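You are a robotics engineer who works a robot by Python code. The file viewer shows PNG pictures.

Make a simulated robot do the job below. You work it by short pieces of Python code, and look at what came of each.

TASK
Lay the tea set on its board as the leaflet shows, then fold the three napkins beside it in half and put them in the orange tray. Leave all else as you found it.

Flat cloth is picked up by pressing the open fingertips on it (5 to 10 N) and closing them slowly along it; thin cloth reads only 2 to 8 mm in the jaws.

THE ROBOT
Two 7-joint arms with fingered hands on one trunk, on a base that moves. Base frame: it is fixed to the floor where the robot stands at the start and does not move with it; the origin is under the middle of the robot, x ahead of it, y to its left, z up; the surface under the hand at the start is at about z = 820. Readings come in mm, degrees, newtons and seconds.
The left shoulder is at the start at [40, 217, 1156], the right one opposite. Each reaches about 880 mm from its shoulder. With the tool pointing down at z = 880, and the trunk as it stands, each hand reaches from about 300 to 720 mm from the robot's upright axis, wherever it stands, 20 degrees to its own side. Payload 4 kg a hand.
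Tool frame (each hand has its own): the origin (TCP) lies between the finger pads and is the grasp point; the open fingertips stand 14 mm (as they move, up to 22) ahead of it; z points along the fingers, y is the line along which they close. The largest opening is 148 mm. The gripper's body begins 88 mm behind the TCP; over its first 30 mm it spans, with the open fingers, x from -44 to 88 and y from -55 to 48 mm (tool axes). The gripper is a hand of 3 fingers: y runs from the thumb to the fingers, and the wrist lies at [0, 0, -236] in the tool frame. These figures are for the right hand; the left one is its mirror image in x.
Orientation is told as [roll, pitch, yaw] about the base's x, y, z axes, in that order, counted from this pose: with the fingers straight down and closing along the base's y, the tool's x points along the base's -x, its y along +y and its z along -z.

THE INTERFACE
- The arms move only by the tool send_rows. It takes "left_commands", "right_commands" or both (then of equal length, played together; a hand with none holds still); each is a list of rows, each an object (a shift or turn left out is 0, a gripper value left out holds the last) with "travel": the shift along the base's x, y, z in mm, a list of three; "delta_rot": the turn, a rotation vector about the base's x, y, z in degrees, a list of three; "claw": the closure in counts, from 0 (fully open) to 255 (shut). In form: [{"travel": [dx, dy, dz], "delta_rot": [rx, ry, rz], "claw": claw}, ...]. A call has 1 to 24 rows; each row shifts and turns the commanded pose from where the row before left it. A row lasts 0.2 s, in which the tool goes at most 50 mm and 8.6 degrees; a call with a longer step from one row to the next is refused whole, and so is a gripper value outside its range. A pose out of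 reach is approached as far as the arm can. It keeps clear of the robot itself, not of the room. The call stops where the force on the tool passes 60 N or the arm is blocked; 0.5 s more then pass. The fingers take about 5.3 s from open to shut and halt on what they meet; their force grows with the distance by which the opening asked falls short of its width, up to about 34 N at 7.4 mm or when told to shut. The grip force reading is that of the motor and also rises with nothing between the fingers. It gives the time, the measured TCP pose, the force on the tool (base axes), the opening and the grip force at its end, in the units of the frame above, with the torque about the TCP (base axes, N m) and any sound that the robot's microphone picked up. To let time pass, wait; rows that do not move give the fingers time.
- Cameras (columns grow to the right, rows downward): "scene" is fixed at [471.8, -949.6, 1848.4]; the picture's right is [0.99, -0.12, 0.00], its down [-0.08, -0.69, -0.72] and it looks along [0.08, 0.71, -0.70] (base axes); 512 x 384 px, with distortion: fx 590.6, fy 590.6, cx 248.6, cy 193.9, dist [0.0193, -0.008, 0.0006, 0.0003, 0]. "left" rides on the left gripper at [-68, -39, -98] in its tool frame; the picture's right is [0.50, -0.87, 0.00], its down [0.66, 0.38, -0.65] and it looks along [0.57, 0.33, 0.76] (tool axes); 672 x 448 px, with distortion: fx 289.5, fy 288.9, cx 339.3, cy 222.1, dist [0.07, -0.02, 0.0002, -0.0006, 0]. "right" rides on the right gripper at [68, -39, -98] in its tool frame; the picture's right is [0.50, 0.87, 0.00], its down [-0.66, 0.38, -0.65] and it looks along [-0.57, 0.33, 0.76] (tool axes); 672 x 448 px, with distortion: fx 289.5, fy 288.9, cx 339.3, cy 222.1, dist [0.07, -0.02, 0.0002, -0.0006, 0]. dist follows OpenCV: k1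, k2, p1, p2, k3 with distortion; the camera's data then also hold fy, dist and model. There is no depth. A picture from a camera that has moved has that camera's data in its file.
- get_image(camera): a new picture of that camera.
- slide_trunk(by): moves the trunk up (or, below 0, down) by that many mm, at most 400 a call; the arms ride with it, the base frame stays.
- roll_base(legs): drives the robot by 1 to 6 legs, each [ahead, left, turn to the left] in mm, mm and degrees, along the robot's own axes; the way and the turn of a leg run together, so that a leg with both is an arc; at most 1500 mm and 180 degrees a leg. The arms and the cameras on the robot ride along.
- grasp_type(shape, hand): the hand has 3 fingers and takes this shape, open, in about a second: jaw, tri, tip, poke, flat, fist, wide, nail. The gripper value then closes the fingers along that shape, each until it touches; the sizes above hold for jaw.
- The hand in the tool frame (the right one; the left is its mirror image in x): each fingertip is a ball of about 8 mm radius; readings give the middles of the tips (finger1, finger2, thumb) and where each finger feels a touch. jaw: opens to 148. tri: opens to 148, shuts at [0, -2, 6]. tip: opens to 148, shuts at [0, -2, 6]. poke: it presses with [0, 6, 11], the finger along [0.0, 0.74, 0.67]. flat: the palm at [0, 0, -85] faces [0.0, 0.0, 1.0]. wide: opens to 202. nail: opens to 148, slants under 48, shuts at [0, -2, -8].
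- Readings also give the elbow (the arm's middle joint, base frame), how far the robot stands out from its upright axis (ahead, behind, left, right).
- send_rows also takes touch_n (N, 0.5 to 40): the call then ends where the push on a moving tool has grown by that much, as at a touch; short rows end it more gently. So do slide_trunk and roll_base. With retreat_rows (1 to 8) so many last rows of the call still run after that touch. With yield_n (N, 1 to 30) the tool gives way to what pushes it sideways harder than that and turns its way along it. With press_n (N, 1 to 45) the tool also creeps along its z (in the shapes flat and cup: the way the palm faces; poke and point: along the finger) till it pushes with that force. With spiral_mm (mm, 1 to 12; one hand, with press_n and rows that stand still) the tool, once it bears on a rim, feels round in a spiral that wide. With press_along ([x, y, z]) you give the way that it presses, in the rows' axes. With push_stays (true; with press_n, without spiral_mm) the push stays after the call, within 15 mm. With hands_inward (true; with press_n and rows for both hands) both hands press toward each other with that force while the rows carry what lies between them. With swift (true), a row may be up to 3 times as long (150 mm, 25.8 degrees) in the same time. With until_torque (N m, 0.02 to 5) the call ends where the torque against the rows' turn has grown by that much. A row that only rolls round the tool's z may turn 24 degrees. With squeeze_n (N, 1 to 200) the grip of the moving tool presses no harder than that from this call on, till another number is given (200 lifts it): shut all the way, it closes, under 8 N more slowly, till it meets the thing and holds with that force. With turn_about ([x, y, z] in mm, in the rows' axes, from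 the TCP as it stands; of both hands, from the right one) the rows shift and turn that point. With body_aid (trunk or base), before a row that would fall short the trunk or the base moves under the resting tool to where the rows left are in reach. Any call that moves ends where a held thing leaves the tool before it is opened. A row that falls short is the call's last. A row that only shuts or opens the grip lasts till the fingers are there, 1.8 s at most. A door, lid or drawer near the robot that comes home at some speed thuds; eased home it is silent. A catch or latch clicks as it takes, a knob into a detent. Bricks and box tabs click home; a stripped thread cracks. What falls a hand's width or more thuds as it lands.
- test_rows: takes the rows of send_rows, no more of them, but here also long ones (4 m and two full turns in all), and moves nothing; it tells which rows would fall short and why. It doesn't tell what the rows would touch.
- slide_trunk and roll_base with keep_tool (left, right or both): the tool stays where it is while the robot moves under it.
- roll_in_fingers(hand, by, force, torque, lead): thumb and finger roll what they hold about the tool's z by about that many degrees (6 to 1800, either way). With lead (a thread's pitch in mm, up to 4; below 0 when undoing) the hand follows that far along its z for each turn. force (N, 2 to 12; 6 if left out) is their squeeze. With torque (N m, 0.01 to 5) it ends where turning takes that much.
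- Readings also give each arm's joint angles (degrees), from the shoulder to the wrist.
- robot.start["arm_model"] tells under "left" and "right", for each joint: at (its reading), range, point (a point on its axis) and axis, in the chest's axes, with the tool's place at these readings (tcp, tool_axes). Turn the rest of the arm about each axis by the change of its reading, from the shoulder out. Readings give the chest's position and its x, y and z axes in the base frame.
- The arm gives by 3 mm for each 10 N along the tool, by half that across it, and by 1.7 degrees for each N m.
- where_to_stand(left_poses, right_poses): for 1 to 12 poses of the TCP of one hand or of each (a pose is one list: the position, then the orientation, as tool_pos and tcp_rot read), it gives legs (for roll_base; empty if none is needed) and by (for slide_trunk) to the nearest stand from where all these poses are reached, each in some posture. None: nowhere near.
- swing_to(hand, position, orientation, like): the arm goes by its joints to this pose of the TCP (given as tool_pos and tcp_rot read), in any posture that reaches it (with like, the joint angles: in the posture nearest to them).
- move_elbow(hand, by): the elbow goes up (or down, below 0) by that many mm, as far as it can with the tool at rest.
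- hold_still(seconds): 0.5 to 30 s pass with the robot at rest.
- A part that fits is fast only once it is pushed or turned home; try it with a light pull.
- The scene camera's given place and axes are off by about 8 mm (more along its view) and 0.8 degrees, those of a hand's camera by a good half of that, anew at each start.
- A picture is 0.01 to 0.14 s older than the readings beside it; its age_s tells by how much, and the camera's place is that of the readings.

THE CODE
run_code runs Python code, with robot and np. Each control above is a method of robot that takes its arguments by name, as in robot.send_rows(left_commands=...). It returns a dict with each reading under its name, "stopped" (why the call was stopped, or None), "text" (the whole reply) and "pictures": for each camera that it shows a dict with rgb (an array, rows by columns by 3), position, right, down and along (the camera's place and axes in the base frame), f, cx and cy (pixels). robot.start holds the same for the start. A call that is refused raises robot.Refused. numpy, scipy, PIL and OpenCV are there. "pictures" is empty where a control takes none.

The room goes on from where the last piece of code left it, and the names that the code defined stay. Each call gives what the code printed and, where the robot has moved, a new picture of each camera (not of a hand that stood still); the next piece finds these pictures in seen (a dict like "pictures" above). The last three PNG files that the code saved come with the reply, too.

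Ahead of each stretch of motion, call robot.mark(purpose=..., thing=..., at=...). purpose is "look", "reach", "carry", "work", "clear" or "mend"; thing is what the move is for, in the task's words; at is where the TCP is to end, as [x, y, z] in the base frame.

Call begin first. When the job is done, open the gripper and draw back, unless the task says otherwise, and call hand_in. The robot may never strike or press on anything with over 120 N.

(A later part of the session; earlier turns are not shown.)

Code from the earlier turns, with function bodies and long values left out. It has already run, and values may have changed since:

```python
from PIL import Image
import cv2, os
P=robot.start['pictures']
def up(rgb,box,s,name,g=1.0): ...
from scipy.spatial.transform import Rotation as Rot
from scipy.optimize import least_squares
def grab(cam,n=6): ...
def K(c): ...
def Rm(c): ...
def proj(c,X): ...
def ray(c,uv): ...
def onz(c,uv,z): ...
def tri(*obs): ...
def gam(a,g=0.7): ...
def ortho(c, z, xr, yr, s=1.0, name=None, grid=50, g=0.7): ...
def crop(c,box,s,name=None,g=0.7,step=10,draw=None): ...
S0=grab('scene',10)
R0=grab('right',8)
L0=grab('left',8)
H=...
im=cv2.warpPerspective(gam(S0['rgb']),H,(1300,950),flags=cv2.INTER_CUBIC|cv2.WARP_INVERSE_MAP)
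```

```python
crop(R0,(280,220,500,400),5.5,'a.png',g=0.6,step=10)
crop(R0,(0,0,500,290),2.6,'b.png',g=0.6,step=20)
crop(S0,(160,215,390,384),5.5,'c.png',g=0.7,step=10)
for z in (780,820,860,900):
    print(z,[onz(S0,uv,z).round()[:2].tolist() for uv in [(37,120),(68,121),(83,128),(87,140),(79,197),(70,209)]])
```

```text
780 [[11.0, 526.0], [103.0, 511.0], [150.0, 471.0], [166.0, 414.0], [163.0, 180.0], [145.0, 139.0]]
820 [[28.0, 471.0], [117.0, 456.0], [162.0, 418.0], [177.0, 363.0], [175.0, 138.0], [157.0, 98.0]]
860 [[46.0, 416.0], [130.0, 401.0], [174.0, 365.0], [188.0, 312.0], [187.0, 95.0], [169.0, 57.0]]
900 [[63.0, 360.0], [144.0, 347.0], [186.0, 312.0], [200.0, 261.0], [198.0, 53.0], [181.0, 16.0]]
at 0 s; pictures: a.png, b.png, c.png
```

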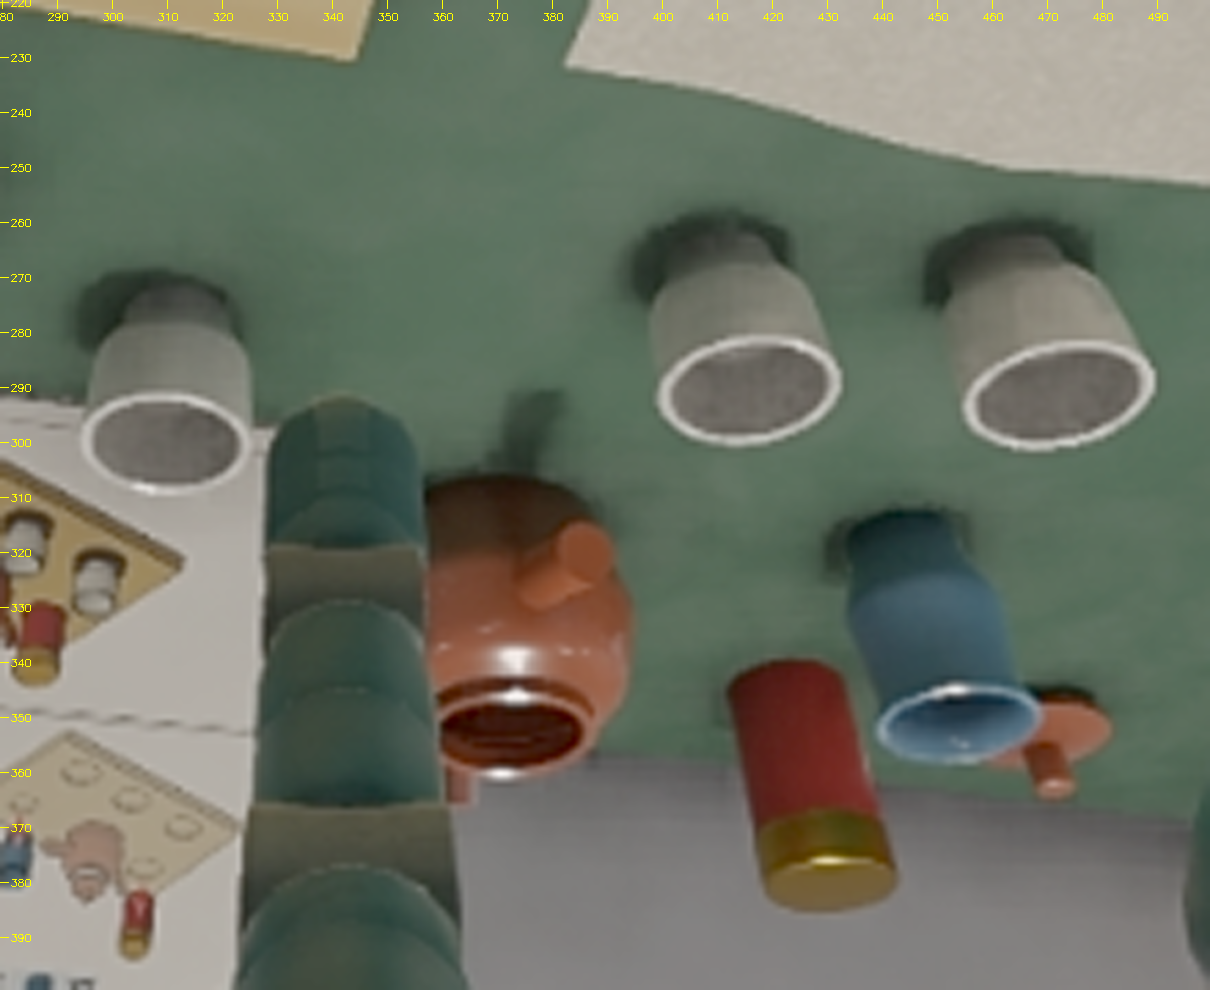

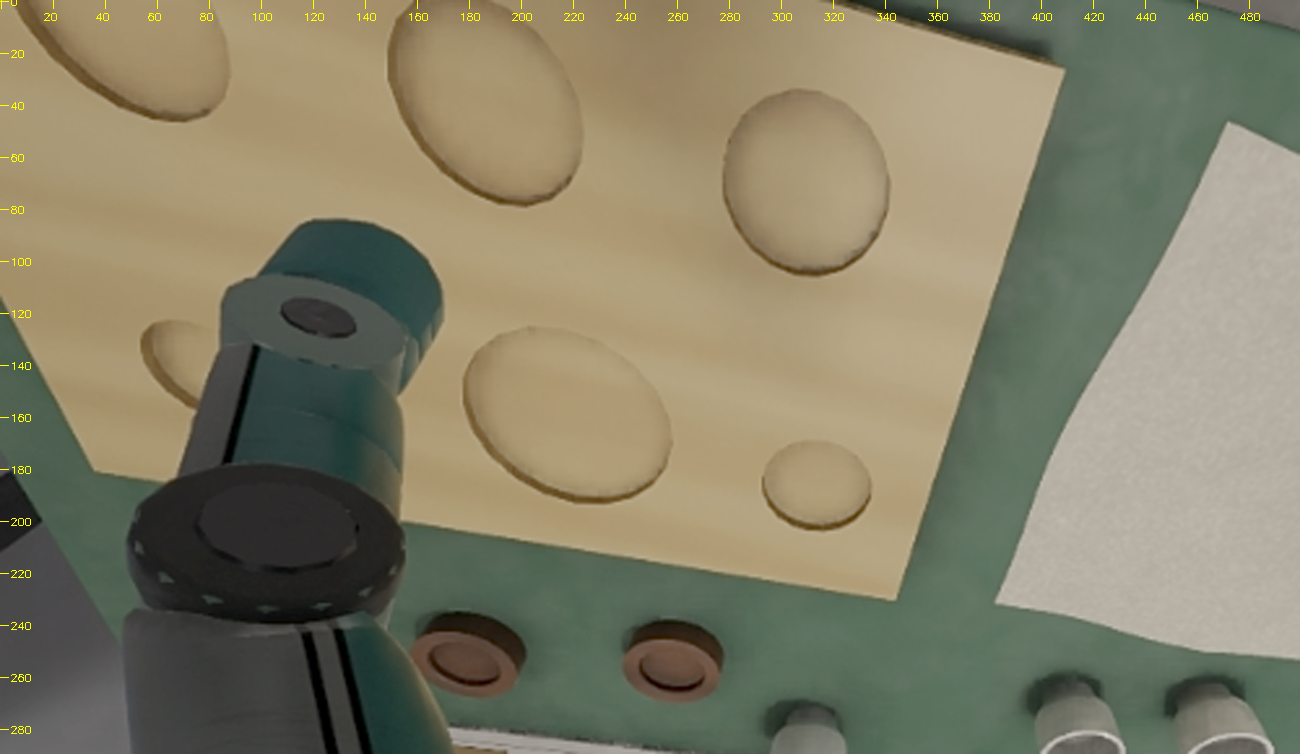

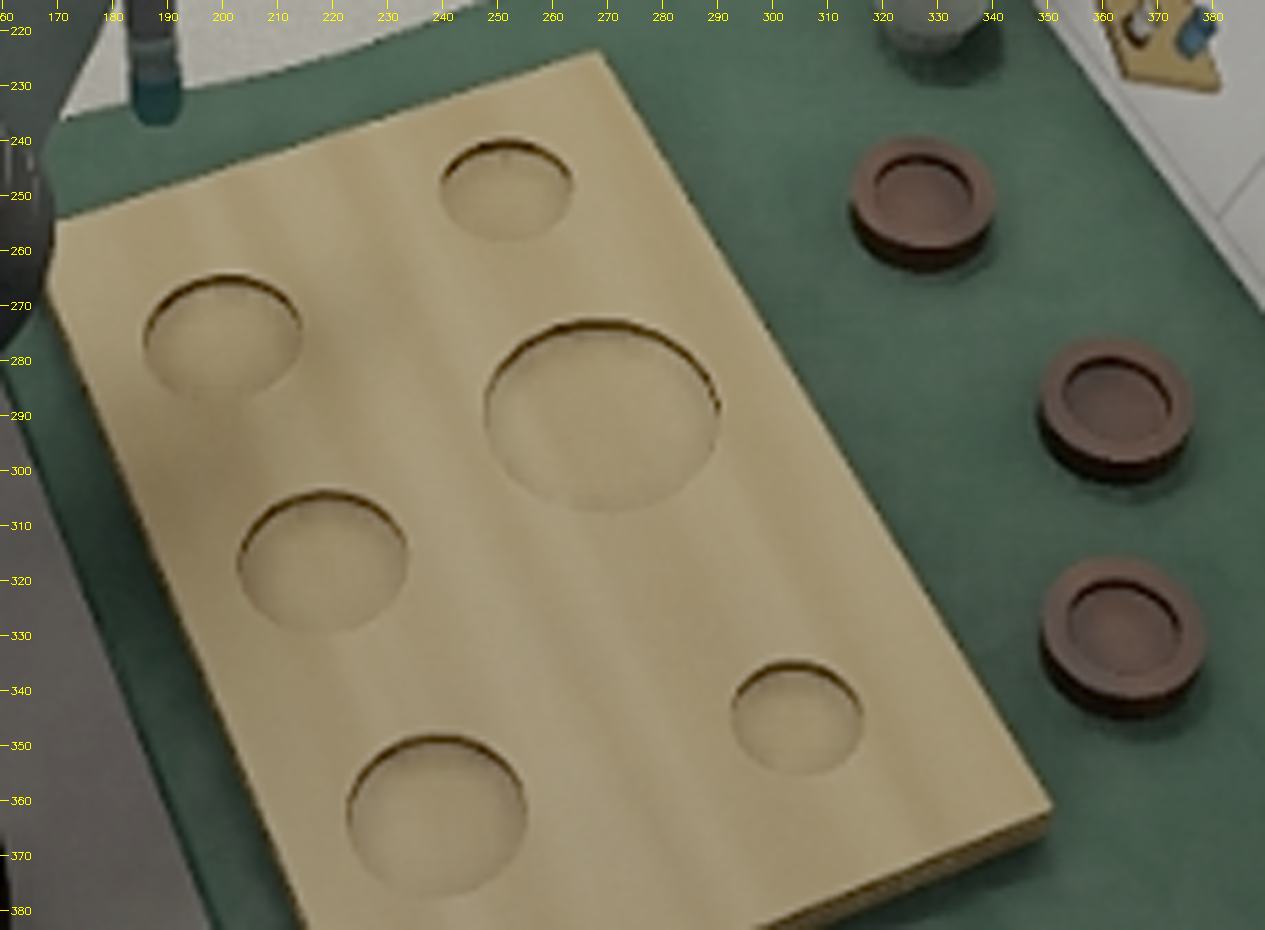

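```python
views={}  # name -> (camtype, picture, stand)
views['S0']=('scene',S0,0); views['R0']=('right',R0,0); views['L0']=('left',L0,0)
obs=[]
def add(v,d,s=0.6):
    for k,uv in d.items(): obs.append((v,k,np.array(uv,float),s))
add('S0',dict(bFL=(268.5,223.6),bFR=(351.2,361.2),wFR=(260,210.5),wFL=(224.5,148),yFR=(217.5,140.7),yNR=(126.3,163),yNL=(106.8,109.8),pNR=(102,103.5),pNL=(85.5,61),tNL=(74,59),
 cA=(254.2,149.7),cB=(275,169),cC=(329.3,205.3),s1=(327.6,249.3),s2=(362.6,287.4),s3=(364,329),jug=(301.4,120),cad=(340.3,106.3),knob=(318.7,98.3),pot=(340.6,149.7),hend=(306.7,164),spout=(363.7,143.5),strn=(231.3,110),
 rcad=(251.7,249),rpot=(269,290),rjug=(304.5,345),r1=(200,275.8),r2=(218.2,316.7),r3=(239,362.8)),0.5)
add('R0',dict(bFL=(344.2,230.7),bFR=(35.5,180.5),bNL=(409.3,26),wFR=(382,231.7),wNR=(471.5,46),cA=(472.2,291.3),cB=(416,290.4),cC=(309.7,300.2),s1=(258.3,256.3),s2=(178.5,254.5),jug=(454,351),cad=(430.5,380.3),knob=(471.3,362.6),pot=(372,353),hend=(386,320.3),rcad=(313.7,186)),0.7)
add('R0',dict(rpot=(218.5,160.5),r1=(309.5,70.5)),1.5)
add('L0',dict(wNL=(404,144.5),yNR=(384.8,164),yNL=(273,254.5),pNR=(263.5,265),tNL=(199.5,328)),1.0)
def toolR(rpy): return Rot.from_euler('xyz',rpy,degrees=True).as_matrix()@np.diag([-1,1,-1.])
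def tips(r,h): return np.array(r[h+'_tool_pos'])+np.array(r[h+'_fingertips'])@toolR(r[h+'_tcp_rot']).T
st=robot.start
known={}
tr=tips(st,'right'); tl=tips(st,'left')
print(proj(S0,tr),proj(S0,tl))
known['rt']=tr[2]; known['rf2']=tr[1]; known['lf1']=tl[0]; known['lf2']=tl[1]
add('S0',dict(rt=(187.8,232.8),rf2=(222.7,182.5),lf2=(137,78),lf1=(198,73.5)),1.0)
groups={'table':['wFR','wFL','yFR','yNR','yNL','pNR','pNL','tNL','wNR','wNL'],'board':['bFL','bFR','bNL','rcad','rpot','rjug','r1','r2','r3'],'cups':['cA','cB','cC'],'sauc':['s1','s2','s3']}
zpri={'table':(821,3),'board':(835,20),'cups':(870,30),'sauc':(835,20),'spout':(905,10),'strn':(875,10)}
def corr(c,d):
    R=Rm(c); c2=dict(c)
    c2['position']=np.array(c['position'])+R.T@d[:3]
    R2=Rot.from_rotvec(np.radians(d[3:])).as_matrix()@R
    c2['right'],c2['down'],c2['along']=R2
    return c2
cal={'scene':np.zeros(6),'right':np.zeros(6),'left':np.zeros(6)}
def BA():
    names=sorted({o[1] for o in obs if o[1] not in known})
    g={n:k for k,v in groups.items() for n in v}
    zn=sorted({g.get(n,n) for n in names})
    x0=[0]*18
    for n in names:
        o=[o for o in obs if o[1]==n][0]; x0+=list(onz(views[o[0]][1],o[2],zpri.get(g.get(n,n),(870,0))[0])[:2])
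    x0+=[zpri.get(z,(870,0))[0] for z in zn]
    def unpack(x):
        c={k:x[6*i:6*i+6] for i,k in enumerate(['scene','right','left'])}
        Z=dict(zip(zn,x[18+2*len(names):]))
        P={n:np.array([x[18+2*i],x[19+2*i],Z[g.get(n,n)]]) for i,n in enumerate(names)}
        return c,Z,P
    def res(x):
        c,Z,P=unpack(x); P.update(known); r=[]
        cs={v:corr(views[v][1],c[views[v][0]]) for v in views}
        for v,n,uv,s in obs: r+=list((proj(cs[v],P[n])-uv)/s)
        r+=list(c['scene']/[6,6,10,.5,.5,.5])+list(c['right']/[3,3,4,.3,.3,.3])+list(c['left']/[3,3,4,.3,.3,.3])
        for z in zn:
            if z in zpri: r.append((Z[z]-zpri[z][0])/zpri[z][1])
        return np.array(r)
    s=least_squares(res,np.array(x0,float),loss='soft_l1')
    c,Z,P=unpack(s.x); r=res(s.x)
    print('rms',np.sqrt(np.mean(r**2)))
    for i,o in enumerate(obs):
        if np.abs(r[2*i:2*i+2]).max()>2: print('  res',o[0],o[1],(r[2*i:2*i+2]*o[3]).round(1))
    cal.update(c); return P
PT=BA()
print({k:v.round(2).tolist() for k,v in cal.items()})
for k,v in PT.items(): print(k,v.round(1))
```

```text
[[141.52411875 192.78319268]
 [213.66591393 186.55352556]
 [179.19166288 236.46083569]] [[187.84621268  80.10602448]
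 [127.55425304  83.62722414]
 [158.25983938 112.22839224]]
rms 0.5268178290250796
  res L0 tNL [3.6 1. ]
{'scene': [-2.66, -5.84, 8.19, 0.69, 0.78, 0.42], 'right': [-1.33, -0.05, -0.84, 0.16, 0.02, -0.46], 'left': [-3.07, 1.21, 1.63, 0.16, 0.0, 0.49]}
bFL [603.9 -34.6 839.8]
bFR [ 714.9 -396.   839.8]
bNL [ 366.8 -108.1  839.8]
cA [595.3 196.  866.8]
cB [638.4 118.4 866.8]
cC [746.6 -17.5 866.8]
cad [840.  314.2 895.5]
hend [715.2 112.6 881.4]
jug [729.  276.9 887.9]
knob [804.9 418.3 849.2]
pNL [115.5 731.3 822.8]
pNR [183.9 496.9 822.8]
pot [804.1 142.2 893.8]
r1 [ 440.7 -168.3  839.8]
r2 [ 472.5 -273.2  839.8]
r3 [ 504.8 -378.2  839.8]
rcad [ 557.1 -106.7  839.8]
rjug [ 633.2 -353.8  839.8]
rpot [ 581.3 -219.4  839.8]
s1 [ 724.4 -121.3  834.8]
s2 [ 777.6 -229.4  834.8]
s3 [ 756.4 -327.8  834.8]
spout [861.5 146.  905. ]
strn [550.4 357.  875. ]
tNL [ 79.3 748.8 822.8]
wFL [523.2 261.9 822.8]
wFR [590.9  24.8 822.8]
wNL [279.  195.3 822.8]
wNR [350.7 -42.3 822.8]
yFR [506.6 294.1 822.8]
yNL [199.1 464.9 822.8]
yNR [265.7 227.7 822.8]
at 0 s; pictures: none, as the robot has not moved
```

```python
Sc=corr(S0,cal['scene']); Lc=corr(L0,cal['left']); Rc=corr(R0,cal['right'])
for c,pts in ((Lc,[(432,150),(460,210),(490,272),(512,322),(535,365),(590,25),(640,36),(670,43)]),(Sc,[(87,150),(96,178),(103,215),(125,292),(131,330),(134,380)])):
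    for uv in pts:
        d=ray(c,uv); n=np.array([-d[1],d[0]]); n/=np.linalg.norm(n); e=n@c['position'][:2]
        if e<0: n,e=-n,-e
        print(uv,'normal az %.0f dist %.0f'%(np.degrees(np.arctan2(n[1],n[0])),e),'z at nearest %.0f'%(c['position'][2]-d[2]*(c['position'][:2]@d[:2])/(d[:2]@d[:2])))
for z in (980,1000,1020,1040):
    print(z,[onz(Sc,uv,z).round()[:2].tolist() for uv in [(37,120),(68,121),(83,128),(87,140),(79,197),(76,204),(66,211)]])
TH=np.radians(17.07); nU=np.array([np.cos(TH),np.sin(TH),0]); nV=np.array([-np.sin(TH),np.cos(TH),0])
def uv_(p): p=np.array(list(p)+[0]*(3-len(p))); return np.array([p@nU,p@nV]).round(1)
def xy_(u,v,z=0): return u*nU+v*nV+np.array([0,0,z])
print('edge',[uv_(onz(Sc,p,822)) for p in [(74,59),(104,140),(160,278),(198,383)]],[uv_(onz(Lc,p,822)) for p in [(250,291),(410,168),(615,0)]])
print('leaflet',[uv_(onz(Sc,p,822)) for p in [(333.5,196),(437,333),(512,303)]],[ (z,uv_(onz(Sc,(404,93.3),z))) for z in (1000,1050,1100,1150)])
print('tray',[uv_(onz(Sc,p,845)) for p in [(224,103),(315,73),(261,27),(180,55)]])
for k,v in PT.items(): print(k,uv_(v),end='; ')
print()
Image.fromarray(np.vstack([ortho(Sc,1010,(-100,350),(-300,300),1.3,g=0.5),ortho(Lc,822,(-100,350),(-300,300),1.3,g=0.5)])).save('a.png')
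```

```text
(432, 150) normal az 94 dist 147 z at nearest 390
(460, 210) normal az 94 dist 151 z at nearest 666
(490, 272) normal az 94 dist 154 z at nearest 836
(512, 322) normal az 93 dist 158 z at nearest 929
(535, 365) normal az 93 dist 157 z at nearest 989
(590, 25) normal az -41 dist 231 z at nearest 540
(640, 36) normal az -41 dist 232 z at nearest 653
(670, 43) normal az -41 dist 232 z at nearest 705
(87, 150) normal az 14 dist 226 z at nearest 1020
(96, 178) normal az 14 dist 230 z at nearest 937
(103, 215) normal az 14 dist 224 z at nearest 816
(125, 292) normal az 14 dist 229 z at nearest 504
(131, 330) normal az 15 dist 219 z at nearest 315
(134, 380) normal az 16 dist 188 z at nearest 20
980 [[79.0, 227.0], [153.0, 215.0], [191.0, 184.0], [204.0, 139.0], [204.0, -46.0], [200.0, -66.0], [182.0, -84.0]]
1000 [[88.0, 200.0], [160.0, 188.0], [197.0, 158.0], [210.0, 114.0], [211.0, -67.0], [207.0, -86.0], [189.0, -104.0]]
1020 [[97.0, 173.0], [167.0, 162.0], [204.0, 132.0], [216.0, 89.0], [217.0, -87.0], [213.0, -106.0], [196.0, -123.0]]
1040 [[106.0, 146.0], [175.0, 135.0], [210.0, 106.0], [222.0, 64.0], [223.0, -108.0], [219.0, -126.0], [202.0, -143.0]]
edge [array([293.9, 692.4]), array([289.4, 256.8]), array([ 294.3, -248.5]), array([ 289.4, -508.7])] [array([296.5, 503.8]), array([291.1, 120.3]), array([ 296.5, -110.3])]
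leaflet [array([ 757.3, -175.4]), array([ 760.7, -592.9]), array([ 944.8, -593.6])] [(1000, array([984.2, -80.5])), (1050, array([ 936.4, -136.9])), (1100, array([ 888.5, -193.3])), (1150, array([ 840.7, -249.7]))]
tray [array([638.1, 255.9]), array([945.3, 289. ]), array([905.8, 604.2]), array([602.2, 545.9])]
bFL [ 567.2 -210.3]; bFR [ 567.2 -588.4]; bNL [ 318.9 -211. ]; cA [626.6  12.6]; cB [645.  -74.2]; cC [ 708.6 -235.9]; cad [895.2  53.8]; hend [ 716.7 -102.3]; jug [778.1  50.7]; knob [892.2 163.6]; pNL [325.1 665.2]; pNR [321.7 421. ]; pot [ 810.4 -100.1]; r1 [ 371.9 -290.3]; r2 [ 371.5 -399.9]; r3 [ 371.5 -509.7]; rcad [ 501.2 -265.6]; rjug [ 501.4 -524. ]; rpot [ 491.3 -380.4]; s1 [ 656.8 -328.6]; s2 [ 676.  -447.5]; s3 [ 626.8 -535.3]; spout [ 866.4 -113.3]; strn [630.9 179.7]; tNL [295.7 692.6]; wFL [577.1  96.8]; wFR [ 572.2 -149.7]; wNL [324.1 104.8]; wNR [ 322.8 -143.4]; yFR [570.7 132.5]; yNL [326.8 386. ]; yNR [320.8 139.7];
at 0 s; pictures: a.png
```

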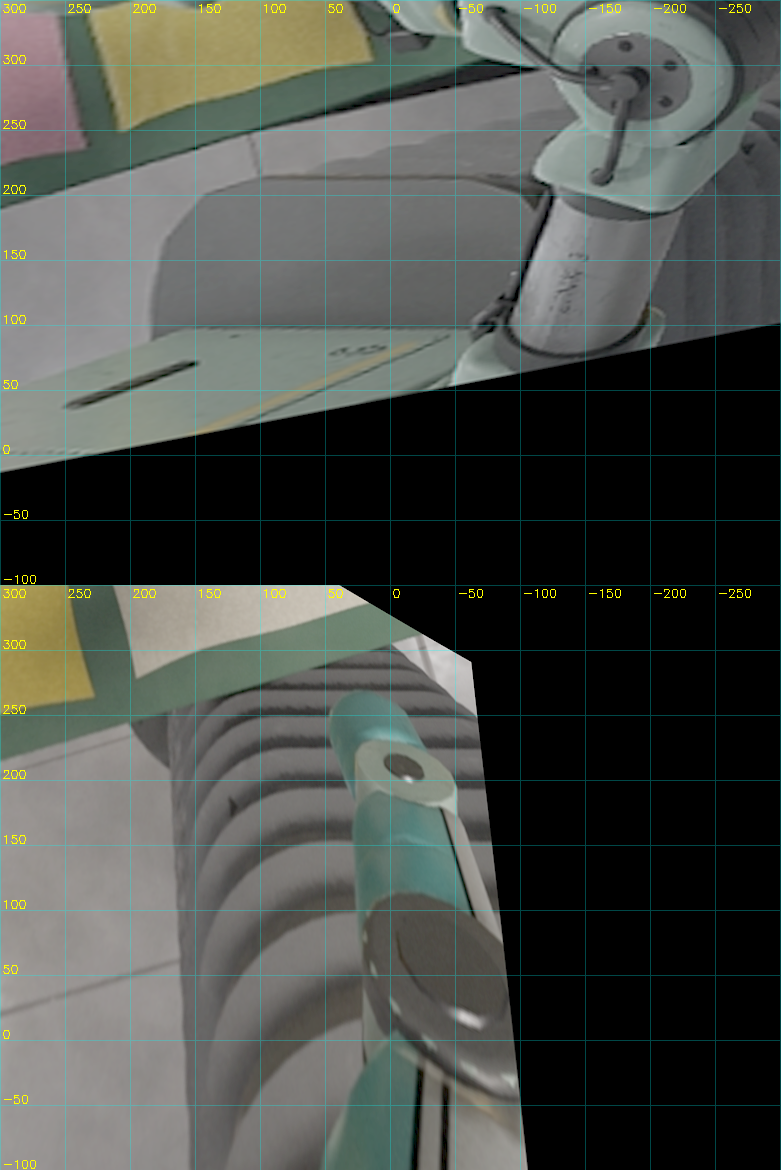

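```python
hd=-63.0
goal=xy_(80,-15)
c_,s_=np.cos(np.radians(hd)),np.sin(np.radians(hd))
leg=[float(goal[0]*c_+goal[1]*s_),float(-goal[0]*s_+goal[1]*c_),0]
print(goal,leg)
robot.mark(purpose='reach',thing='teapot',at=[804,142,960])
last=robot.roll_base(legs=[[0,0,hd],leg])
print(last['text'])
```

```text
[80.87884493  9.14398399  0.        ] [28.570877836851743, 76.21486035958928, 0]
time_s: 4.8
left_tool_pos: [457.9, -240.0, 1065.0]
left_tcp_rot: [-0.1, 0.2, -62.4]
left_ft_force: [0.4, 0.0, 0.0]
left_ft_torque: [0.0, 0.07, 0.01]
left_finger_gap: 147.9
left_grasp_force: 0.0
left_shape: jaw
left_fingertips: [[-71.2, 41.2, 6.6], [71.1, 40.7, 5.7], [0.0, -81.7, 5.5]]
left_joint angles: [105.7, 48.7, -80.7, 120.2, -116.1, 128.5, -61.4]
left_elbow: [634.0, -32.0, 1232.0]
right_tool_pos: [154.0, -437.0, 1049.5]
right_tcp_rot: [0.0, 0.1, -62.5]
right_ft_force: [0.8, 0.3, 0.2]
right_ft_torque: [-0.06, 0.12, -0.02]
right_finger_gap: 147.9
right_grasp_force: 0.0
right_shape: jaw
right_fingertips: [[70.3, 40.0, 6.2], [-71.2, 40.9, 5.8], [0.8, -82.2, 7.1]]
right_joint angles: [99.6, 34.8, -77.4, 112.5, -122.7, 130.1, 123.2]
right_elbow: [-113.0, -487.0, 1216.0]
trunk travel left (down, up): [-327.0, 179.0]
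robot x, y, heading: [81.7, 10.4, -62.7]
stands out: [510.0, 280.0, 540.0, 470.0]
chest position: [83.1, 5.5, 1155.6]
chest axes: [[0.4613, -0.8872, -0.0043], [0.8873, 0.4613, -0.0002], [0.0021, -0.0037, 1.0]]
at 5 s; pictures: scene, right, left
```

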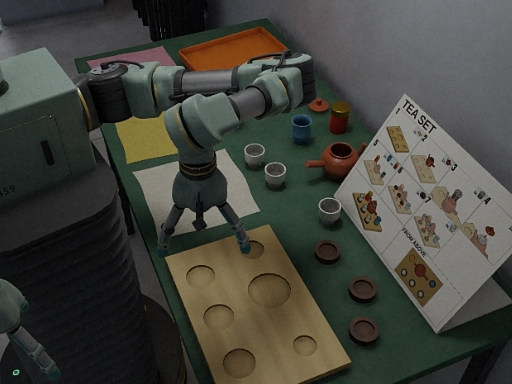

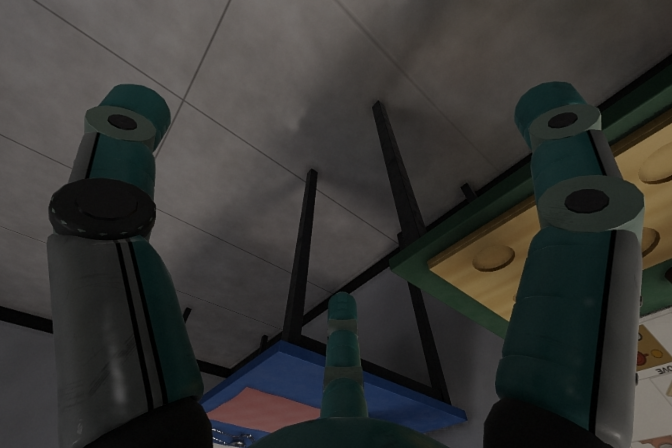

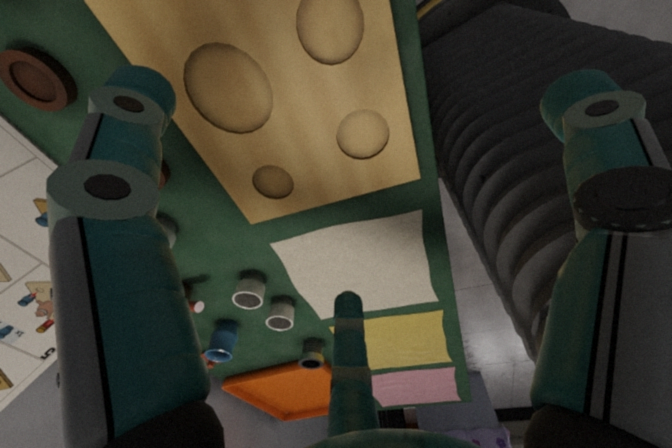

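```python
L1=grab('left',8); S1=grab('scene',8)
views['L1']=('left',L1,1); views['S1']=('scene',S1,1)
def circ(c,r,n=60,a0=0,a1=360):
    a=np.radians(np.linspace(a0,a1,n,endpoint=False)); return np.stack([c[0]+r*np.cos(a),c[1]+r*np.sin(a),np.full(n,c[2])],-1)
Lc=corr(L1,cal['left'])
crop(Lc,(170,0,450,240),4.5,'a.png',step=10,draw=[[PT[k] for k in PT]])
crop(Lc,(170,200,480,430),4,'b.png',step=10,draw=[[PT[k] for k in PT]])
crop(corr(S1,cal['scene']),(110,130,290,300),6,'c.png',step=10,draw=[[PT[k] for k in PT],tips(last,'left')])
```

```text
at 5 s; pictures: a.png, b.png, c.png
```

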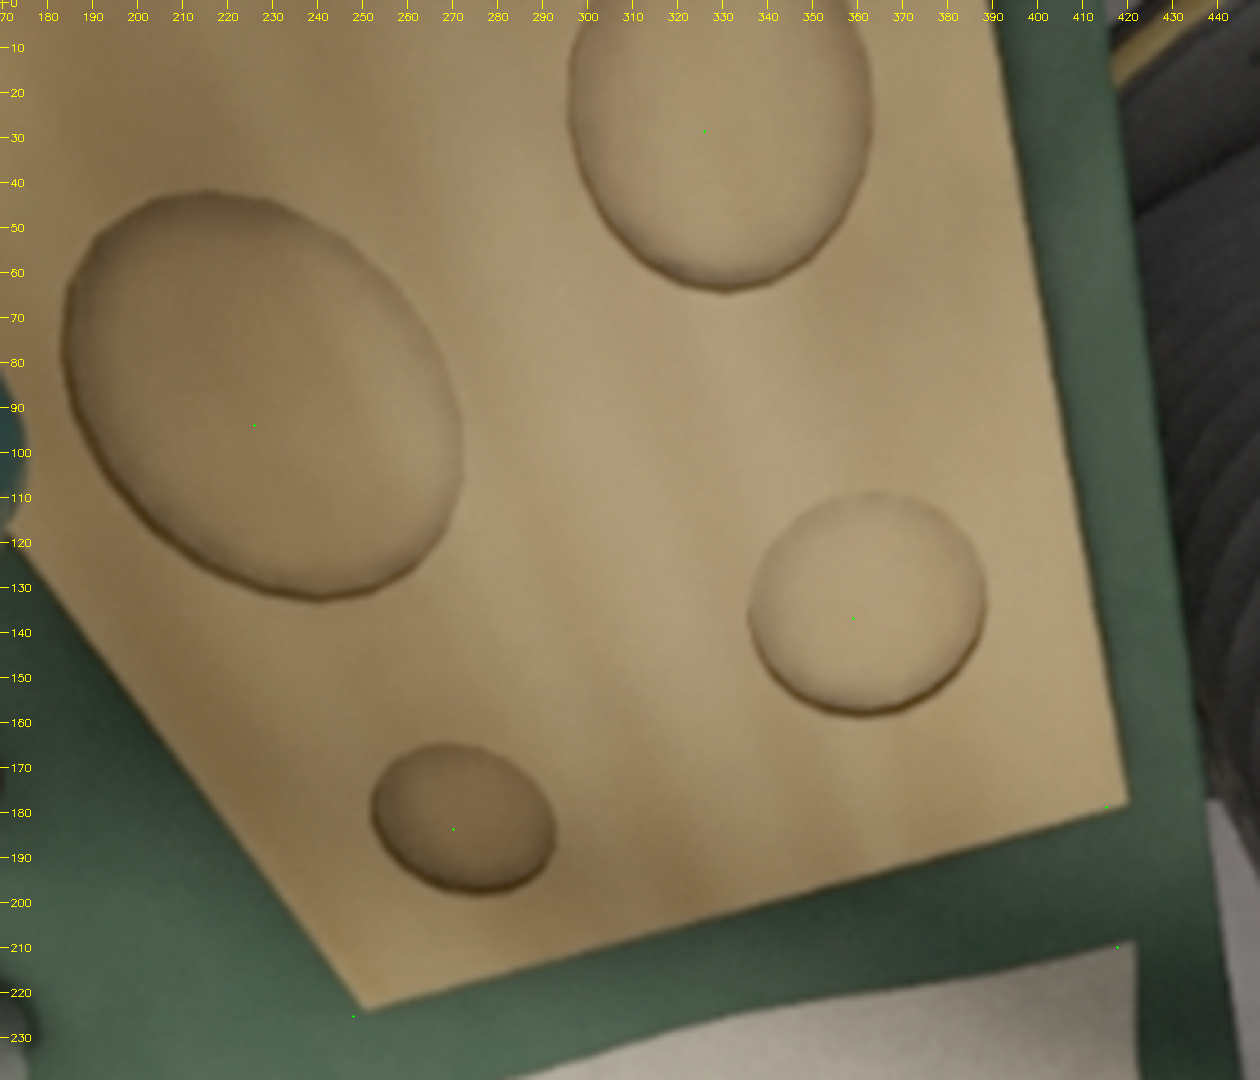

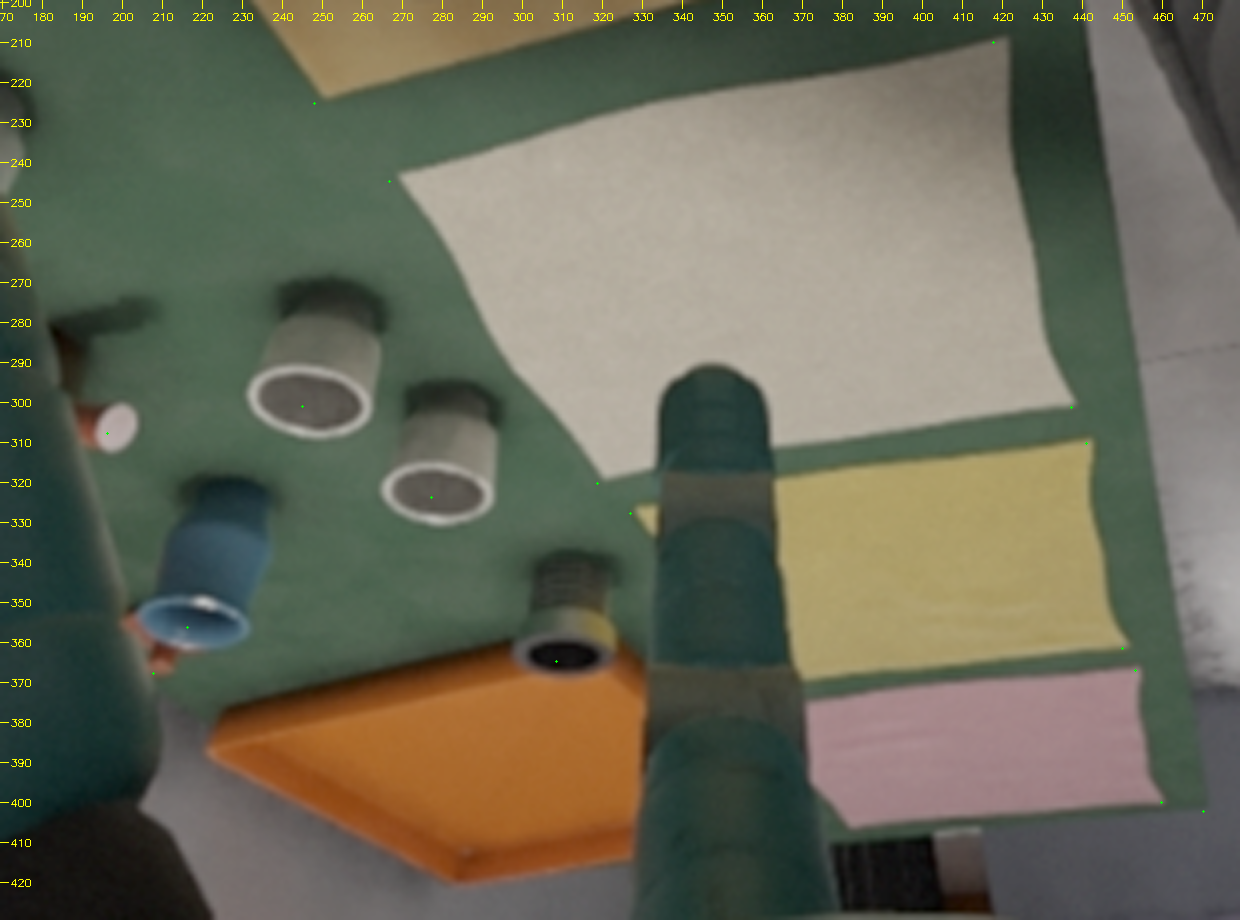

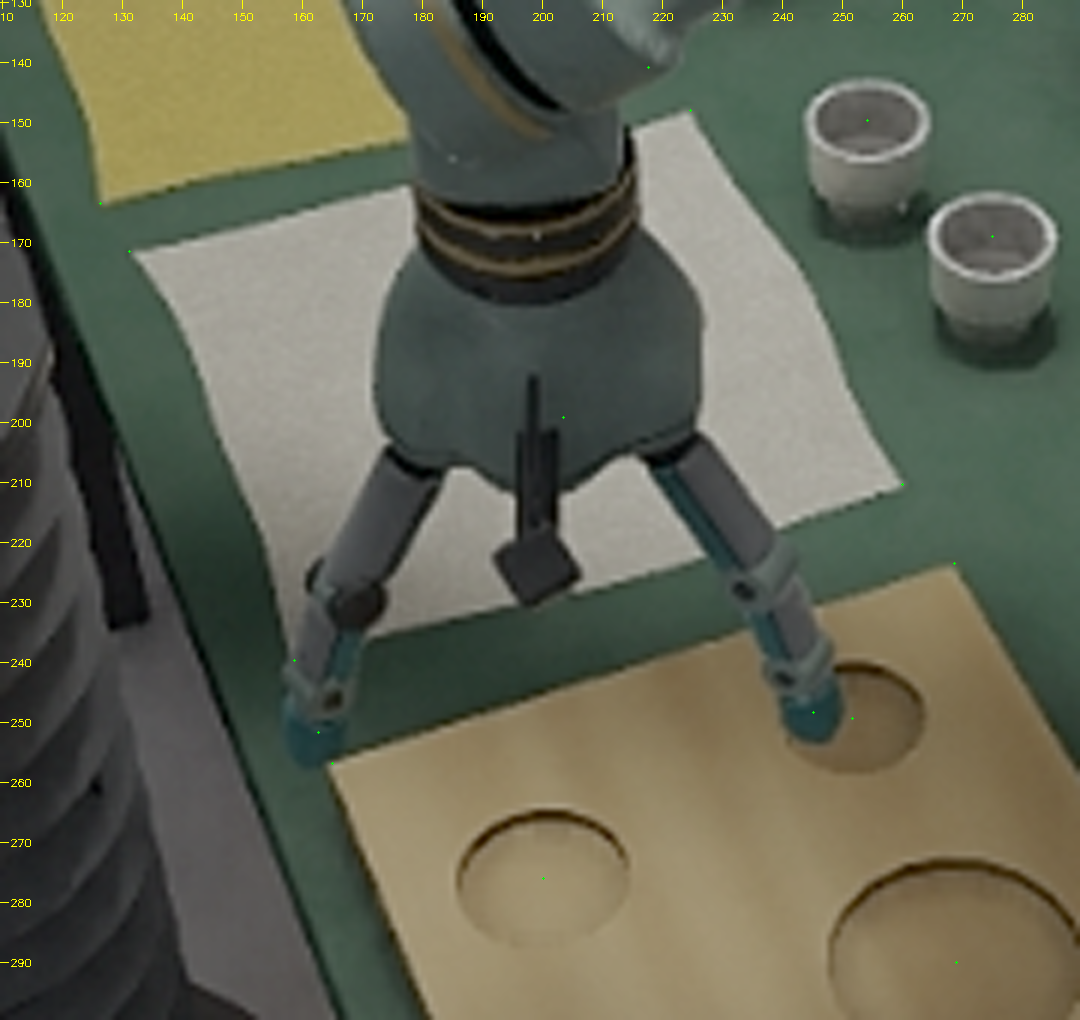

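```python
from scipy.ndimage import map_coordinates, gaussian_filter
from scipy.sparse import lil_matrix
add('L1',dict(bFL=(250.6,224.3),bNL=(420.3,178),wFR=(268.8,243.2),wNR=(421.5,208.3),wNL=(438.6,300.7),wFL=(320.6,319.6),yFR=(328,326.2),yNR=(442.6,309),yNL=(452,361),pNR=(454.5,365.7),pNL=(461,399.8),cA=(279,322.7),cB=(247,299.7),jug=(218,354.6),strn=(310.2,363),hend=(198.5,306)),0.6)
add('S1',dict(bNL=(164.6,257),wNL=(131.5,171.6)),0.5)
t=tips(last,'left'); known['l1t']=t[2]; known['l1f']=t[0]
add('S1',dict(l1t=(162,252.3),l1f=(245,248.7)),1.0)
obs[:]=[o for o in obs if o[1] not in ('rcad','rpot','rjug','r1','r2','r3') and not (o[0]=='L0' and o[1]=='tNL')]
RAD={'rcad':25,'rpot':44,'rjug':22,'rs':30.5}
rgroup={'r1':'rs','r2':'rs','r3':'rs'}
cobs={}  # (view,name)->(pts,sigma)
vd={}    # per view offsets
sd={0:np.zeros(3),1:np.zeros(3)}; REF=1
def cam(v,cal_=None,vd_=None,sd_=None):
    cal_=cal_ or cal; vd_=vd if vd_ is None else vd_; sd_=sd_ or sd
    t,c,s=views[v]
    if t=='scene': return corr(c,cal_[t])
    c=corr(c,cal_[t]+vd_.get(v,np.zeros(6)))
    d=sd_.get(s,np.zeros(3))
    if d.any():
        R=Rot.from_euler('z',d[2],degrees=True).as_matrix()
        c['position']=R@c['position']+[d[0],d[1],0]
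        for k in ('right','down','along'): c[k]=R@c[k]
    return c
def edges(c,cen,r,pol,w=5,n=48,arc=(0,360),ch=None,thr=0.6,sig=0.6,tol=1.0):
    g=c['rgb'].astype(float); g=g.mean(2) if ch is None else g@np.array(ch,float)
    g=gaussian_filter(g,sig)
    X=circ(cen,r,n,*arc); u=proj(c,X)
    a=np.radians(np.linspace(*arc,n,endpoint=False)); T=np.stack([-np.sin(a),np.cos(a),0*a],-1)
    tt=proj(c,X+0.2*T)-u; nn=np.stack([tt[:,1],-tt[:,0]],-1); nn/=np.linalg.norm(nn,axis=1)[:,None]+1e-12
    o=proj(c,circ(cen,r+0.2,n,*arc))-u; nn*=np.sign((nn*o).sum(1))[:,None]
    s=np.arange(-w,w+.01,0.1); out=[]
    for p,m in zip(u,nn):
        q=p+s[:,None]*m
        if q.min()<2 or q[:,0].max()>g.shape[1]-3 or q[:,1].max()>g.shape[0]-3: continue
        f=lambda d: map_coordinates(g,[(q+d*m)[:,1],(q+d*m)[:,0]],order=1)
        if pol==2: d=f(0)-0.5*(f(1.5)+f(-1.5))
        elif pol==0: d=np.abs(f(.7)-f(-.7))
        else: d=pol*(f(.7)-f(-.7))
        i=np.argmax(d)
        if 0<i<len(s)-1 and d[i]>thr: out.append(q[i])
    return np.array(out)
def cres(c,cen,r,pts,rays=None):
    if rays is None: rays=nrm(c,pts)
    d=rays@Rm(c); p=np.array(c['position']); X=p+d*((cen[2]-p[2])/d[:,2])[:,None]
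    e=X[:,:2]-cen[:2]; a=np.arctan2(e[:,1],e[:,0])
    Y=np.stack([cen[0]+r*np.cos(a),cen[1]+r*np.sin(a),np.full(len(a),cen[2])],-1); T=np.stack([-np.sin(a),np.cos(a),0*a],-1)
    u=proj(c,Y); tt=proj(c,Y+0.2*T)-u; tt/=np.linalg.norm(tt,axis=1)[:,None]+1e-12
    return (pts-u)[:,0]*tt[:,1]-(pts-u)[:,1]*tt[:,0]
def nrm(c,pts):
    n=cv2.undistortPointsIter(np.array(pts,float)[:,None],K(c),np.array(c['dist'],float),None,None,(3,50,1e-9))[:,0]
    return np.c_[n,np.ones(len(n))]
def fitc(c,cen,r,pts,freer=True):
    ry=nrm(c,pts)
    f=lambda x: cres(c,np.array([x[0],x[1],cen[2]]),x[2] if freer else r,pts,ry)
    s=least_squares(f,[cen[0],cen[1],r],loss='cauchy',f_scale=0.5)
    return np.array([s.x[0],s.x[1],cen[2]]),(s.x[2] if freer else r),f(s.x)
def findc(c,cen,r,pol,w=6,freer=True,**k):
    cen=np.array(cen,float)
    for ww in (w,max(2,w/2),2):
        p=edges(c,cen,r,pol,ww,**k); cen,r,e=fitc(c,cen,r,p,freer)
    return cen,r,p[np.abs(e)<0.8],e
def addc(v,name,pol,w=6,s=0.8,**k):
    cen,r,p,e=findc(cam(v),PT[name],RAD[rgroup.get(name,name)],pol,w,**k)
    cobs[(v,name)]=(p,s); print(v,name,cen.round(1),round(r,1),len(p),'/',len(e),'rms %.2f'%np.sqrt(np.mean(e[np.abs(e)<.8]**2)))
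def BA(quiet=False):
    names=sorted({o[1] for o in obs if o[1] not in known}|{k[1] for k in cobs})
    g={n:k for k,v in groups.items() for n in v}
    zn=sorted({g.get(n,n) for n in names}); rn=sorted({rgroup.get(k[1],k[1]) for k in cobs})
    used={o[0] for o in obs}|{k[0] for k in cobs}
    hv=[v for v in views if views[v][0]!='scene' and v in used]; ss=[s for s in sd if s!=REF]
    for n in names:
        if n not in PT:
            o=[o for o in obs if o[1]==n][0]; PT[n]=onz(cam(o[0]),o[2],zpri.get(g.get(n,n),(870,0))[0])
    x0=np.concatenate([cal[k] for k in ('scene','right','left')]+[PT[n][:2] for n in names]+[[np.mean([PT[n][2] for n in names if g.get(n,n)==z]) for z in zn],[RAD[r] for r in rn]]+[vd.get(v,np.zeros(6)) for v in hv]+[sd[s] for s in ss])
    ry={k:nrm(views[k[0]][1],v[0]) for k,v in cobs.items()}
    byv={v:[o for o in obs if o[0]==v] for v in used}
    def unpack(x):
        c={k:x[6*i:6*i+6] for i,k in enumerate(['scene','right','left'])}; i=18+2*len(names)
        Z=dict(zip(zn,x[i:])); i+=len(zn); R=dict(zip(rn,x[i:])); i+=len(rn)
        V={v:x[i+6*j:i+6*j+6] for j,v in enumerate(hv)}; i+=6*len(hv)
        Sd={s:x[i+3*j:i+3*j+3] for j,s in enumerate(ss)}; Sd[REF]=np.zeros(3)
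        P={n:np.array([x[18+2*j],x[19+2*j],Z[g.get(n,n)]]) for j,n in enumerate(names)}
        return c,Z,P,R,V,Sd
    def res(x,rep=False):
        c,Z,P,R,V,Sd=unpack(x); P.update(known); r=[]
        cs={v:cam(v,c,V,Sd) for v in used}
        for v,oo in byv.items():
            if not oo: continue
            e=proj(cs[v],[P[o[1]] for o in oo])-[o[2] for o in oo]; sg=np.array([o[3] for o in oo])[:,None]; r.append((e/sg).ravel())
            if rep:
                for o,ee in zip(oo,e):
                    if np.abs(ee).max()>2*o[3]: print('  res',v,o[1],ee.round(1))
        for (v,n),(p,s) in cobs.items():
            e=cres(cs[v],P[n],R[rgroup.get(n,n)],p,ry[(v,n)]); r.append(e/s)
            if rep and np.sqrt(np.mean(e**2))>0.6: print('  cres',v,n,np.sqrt(np.mean(e**2)).round(2))
        r+=[c['scene']/[6,6,10,.5,.5,.5],c['right']/[3,3,4,.35,.35,.35],c['left']/[3,3,4,.35,.35,.35]]
        r+=[V[v]/[.6,.6,.6,.08,.08,.08] for v in hv]+[Sd[s]/[2,2,.3] for s in ss]
        r.append([(Z[z]-zpri[z][0])/zpri[z][1] for z in zn if z in zpri])
        return np.concatenate(r)
    s=least_squares(res,x0,loss='soft_l1',f_scale=1.5,max_nfev=15)
    c,Z,P,R,V,Sd=unpack(s.x); r=res(s.x,True)
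    cal.update(c); PT.update(P); RAD.update(R); vd.update(V); sd.update(Sd)
    C=np.linalg.pinv(s.jac.T@s.jac); sg=unpack(np.sqrt(np.diag(C)))
    print('rms %.2f'%np.sqrt(np.mean(r**2)),{k:v.round(2).tolist() for k,v in cal.items()},'sig left',sg[0]['left'].round(2),'stands',{k:v.round(2).tolist() for k,v in sd.items()})
    print('Z',{k:(round(v,1),round(sg[1][k],1)) for k,v in Z.items()},'R',{k:round(v,1) for k,v in R.items()})
    if not quiet: print('; '.join('%s %s'%(k,PT[k][:2].round(1)) for k in names))
np.set_printoptions(suppress=True,legacy='1.25') if int(np.__version__[0])>1 else np.set_printoptions(suppress=True)
BA(True)
for n in ('rcad','rpot','r1','r2'): addc('L1',n,1)
for n in ('rcad','rpot','r1','r2'): addc('R0',n,1,w=4)
for n in ('rcad','rpot','rjug','r1','r2','r3'): addc('S0',n,1,w=3)
BA()
```

```text
rms 0.43 {'scene': [0.31, -6.52, 8.53, 0.72, 0.93, 0.24], 'right': [-0.05, 0.41, -2.32, 0.06, 0.01, -0.33], 'left': [-4.83, 1.12, 2.99, 0.38, 0.11, 0.53]} sig left [1.82 1.59 2.3  0.18 0.2  0.2 ] stands {0: [-0.06, -0.07, -0.17], 1: [0.0, 0.0, 0.0]}
Z {'board': (841.4, 2.5), 'cad': (895.4, 3.7), 'cups': (866.9, 2.7), 'hend': (881.0, 3.0), 'jug': (887.5, 3.3), 'knob': (849.0, 4.5), 'pot': (893.8, 3.2), 'sauc': (835.6, 2.7), 'spout': (905.0, 10.0), 'strn': (872.3, 4.1), 'table': (821.6, 2.1)} R {}
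L1 rcad [ 556.4 -106.4  839.8] 26.7 48 / 48 rms 0.15
L1 rpot [ 580.1 -218.7  839.8] 44.6 48 / 48 rms 0.23
L1 r1 [ 439.8 -167.9  839.8] 30.9 48 / 48 rms 0.22
L1 r2 [ 471.8 -272.9  839.8] 31.0 33 / 33 rms 0.18
R0 rcad [ 557.3 -107.   839.8] 26.9 48 / 48 rms 0.16
R0 rpot [ 581.5 -219.4  839.8] 44.7 48 / 48 rms 0.21
R0 r1 [ 440.8 -168.7  839.8] 30.9 48 / 48 rms 0.18
R0 r2 [ 473.  -273.6  839.8] 30.9 39 / 39 rms 0.21
S0 rcad [ 556.3 -106.3  839.8] 27.0 48 / 48 rms 0.18
S0 rpot [ 580.4 -218.7  839.8] 44.8 48 / 48 rms 0.18
S0 rjug [ 632.1 -353.9  839.8] 23.2 48 / 48 rms 0.17
S0 r1 [ 439.8 -167.6  839.8] 31.1 44 / 44 rms 0.20
S0 r2 [ 471.9 -272.5  839.8] 31.1 48 / 48 rms 0.21
S0 r3 [ 503.7 -377.5  839.8] 31.1 48 / 48 rms 0.25
rms 0.31 {'scene': [0.97, -3.98, 11.36, 0.61, 0.97, 0.22], 'right': [0.1, 0.62, -3.02, 0.02, -0.02, -0.44], 'left': [-5.04, 1.77, 2.53, 0.36, 0.08, 0.53]} sig left [1.32 1.18 2.14 0.14 0.17 0.18] stands {0: [0.01, 0.27, -0.17], 1: [0.0, 0.0, 0.0]}
Z {'board': (841.2, 2.2), 'cad': (896.4, 3.2), 'cups': (867.4, 2.5), 'hend': (881.8, 2.8), 'jug': (888.5, 3.0), 'knob': (850.4, 3.9), 'pot': (894.6, 2.9), 'sauc': (836.0, 2.5), 'spout': (905.0, 10.0), 'strn': (872.9, 4.0), 'table': (822.0, 2.0)} R {'rcad': 26.8, 'rjug': 23.1, 'rpot': 44.5, 'rs': 30.8}
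bFL [602.2 -35. ]; bFR [ 712.2 -396.9]; bNL [ 364.2 -108.1]; cA [594.4 196.1]; cB [637.3 118.1]; cC [744.8 -18.4]; cad [837.9 312. ]; hend [713.9 111.8]; jug [727.8 275.8]; knob [802.8 416. ]; pNL [113.1 738.7]; pNR [182.8 501.3]; pot [802.1 140.7]; r1 [ 439.8 -168.1]; r2 [ 471.8 -272.8]; r3 [ 503.5 -377.4]; rcad [ 556.  -106.7]; rjug [ 631.4 -353.8]; rpot [ 579.8 -218.8]; s1 [ 722.2 -122.3]; s2 [ 775.  -230.4]; s3 [ 754.1 -328.1]; spout [859.5 144.9]; strn [549.9 360.4]; tNL [ 76.  753.8]; wFL [522.3 264.8]; wFR [590.3  25.5]; wNL [278.8 198.2]; wNR [348.1 -41.5]; yFR [506.7 295.4]; yNL [197.1 469.7]; yNR [264.8 230.4]
at 5 s; pictures: none, as the robot has not moved
```

```python
from scipy.interpolate import PchipInterpolator, CubicSpline
def claw_for(gap): return int(np.clip(round(255*(1-gap/148.)),0,255))
def pose(h): return np.array(last[h+'_tool_pos'],float),Rot.from_euler('xyz',last[h+'_tcp_rot'],degrees=True)
def yawR(y): return Rot.from_euler('z',y,degrees=True)
def bez(pts,rad=40,n=400):
    # polyline with rounded corners
    pts=[np.array(p,float) for p in pts]; out=[pts[0]]
    for i in range(1,len(pts)-1):
        a,b,c=pts[i-1:i+2]; la,lc=np.linalg.norm(b-a),np.linalg.norm(c-b)
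        r=rad[i-1] if hasattr(rad,'__len__') else rad
        ra=min(r,la*(0.9 if i==1 else 0.5)); rc=min(r,lc*(0.9 if i==len(pts)-2 else 0.5))
        p,q=b+(a-b)/la*ra,b+(c-b)/lc*rc
        out+=[(1-t)**2*p+2*t*(1-t)*b+t*t*q for t in np.linspace(0,1,20)]
    out.append(pts[-1]); out=np.array(out)
    s=np.r_[0,np.cumsum(np.linalg.norm(np.diff(out,axis=0),axis=1)+1e-9)]
    return (lambda f: np.stack([np.interp(np.asarray(f)*s[-1],s,out[:,k]) for k in range(3)],-1)),s[-1]
def ease(n,a=0.25):
    t=(np.arange(n)+.5)/n; v=np.minimum(1,np.minimum(t,1-t)/a); v=np.sin(v*np.pi/2)
    return np.r_[0,np.cumsum(v)]/v.sum()
def plan(h,way,yaw=None,R=None,rad=40,vmax=42,turn=(0,1),claw=None,claw_at=0,n=None,start=None):
    p0,R0_=pose(h) if start is None else start
    f,L=bez([p0]+list(way),rad)
    y0=R0_.as_euler('xyz',degrees=True)[2]
    if R is None:
        if yaw is None: yaw=y0
        dy=yaw-y0
        if abs(dy)>300: dy=(dy+180)%360-180
        tilt=(yawR(y0)*R0_.inv()).as_rotvec()
        Rf=lambda g: yawR(dy*g)*Rot.from_rotvec(tilt*g)*R0_
    else:
        rv=(R*R0_.inv()).as_rotvec(); Rf=lambda g: Rot.from_rotvec(rv*g)*R0_
    for m in ([n] if n else range(2,73)):
        e=ease(m); Pp=f(e); g=np.clip((e-turn[0])/(turn[1]-turn[0]),0,1); Rs=[Rf(x) for x in g]
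        dP=np.diff(Pp,axis=0); dR=np.array([(Rs[i+1]*Rs[i].inv()).as_rotvec(degrees=True) for i in range(m)])
        if np.linalg.norm(dP,axis=1).max()<=vmax and np.linalg.norm(dR,axis=1).max()<=8.4: break
    rows=[dict(travel=dP[i].round(3).tolist(),delta_rot=dR[i].round(3).tolist()) for i in range(m)]
    if claw is not None:
        for i in range(m):
            if e[i]>=claw_at or i==m-1: rows[i]['claw']=int(claw)
    return rows
def show(r,h):
    print('t',r['time_s'],'stop',r['stopped'],'|',h,r[h+'_tool_pos'],r[h+'_tcp_rot'],'F',r[h+'_ft_force'],'T',r[h+'_ft_torque'],'gap',r[h+'_finger_gap'],'grip',r[h+'_grasp_force'])
    std=('time_s','left_','right_','trunk travel','robot x','stands out','chest')
    ex=[l for l in r['text'].split('\n') if not l.startswith(std) or 'touch' in l]
    if ex: print('   ',ex)
def send(h,rows,**k):
    global last
    for i in range(0,len(rows),24):
        last=robot.send_rows(**{h+'_commands':rows[i:i+24]},**k)
        if last['stopped']: break
    show(last,h); return last
def test(h,rows):
    print(len(rows),'rows:',robot.test_rows(**{h+'_commands':rows[:24]})['text'])
def info(h): print('joints',last[h+'_joint angles'],'elbow',last[h+'_elbow'],'tips',last[h+'_fingertips'],'chest',last['chest position'])
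tg=[802,141,975]
rows=plan('left',[[690,30,1030],tg],yaw=78.4,rad=120,claw=claw_for(124))
test('left',rows)
```

```text
21 rows: every row is in reach
left fingertips at the last pose, as now bent (base frame): [[775.0, 220.0, 970.0], [747.0, 81.0, 970.0], [882.0, 126.0, 970.0]]
at 5 s; pictures: scene
```

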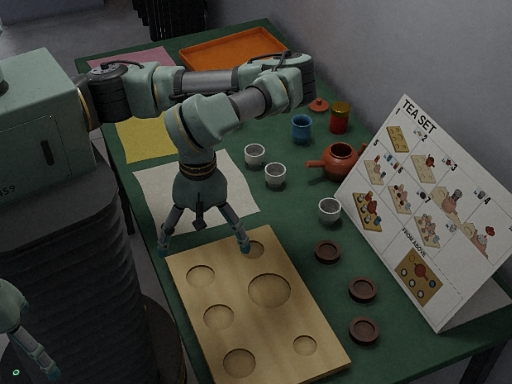

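```python
robot.mark(purpose='reach',thing='teapot',at=tg)
send('left',rows); info('left')
L2=grab('left',6); views['L2']=('left',L2,1)
crop(cam('L2'),(0,0,672,448),2,'a.png',step=20,draw=[[PT[k] for k in PT],circ(PT['pot'],27)])
```

```text
t 10.2 stop None | left [801.3, 142.2, 976.3] [0.2, 0.0, 78.4] F [-0.2, 0.3, 0.3] T [-0.06, -0.04, 0.01] gap 123.1 grip 0.0
    ["left joints allow a turn about the tool's z of: [160.0, -200.0]"]
joints [95.9, 106.0, -83.2, 86.0, -138.3, 128.1, -15.3] elbow [577.0, 304.0, 1157.0] tips [[-61.2, 34.7, 5.3], [61.5, 35.1, 6.1], [0.2, -69.6, 5.7]] chest [84.1, 7.8, 1159.5]
at 10 s; pictures: scene, left, a.png
```

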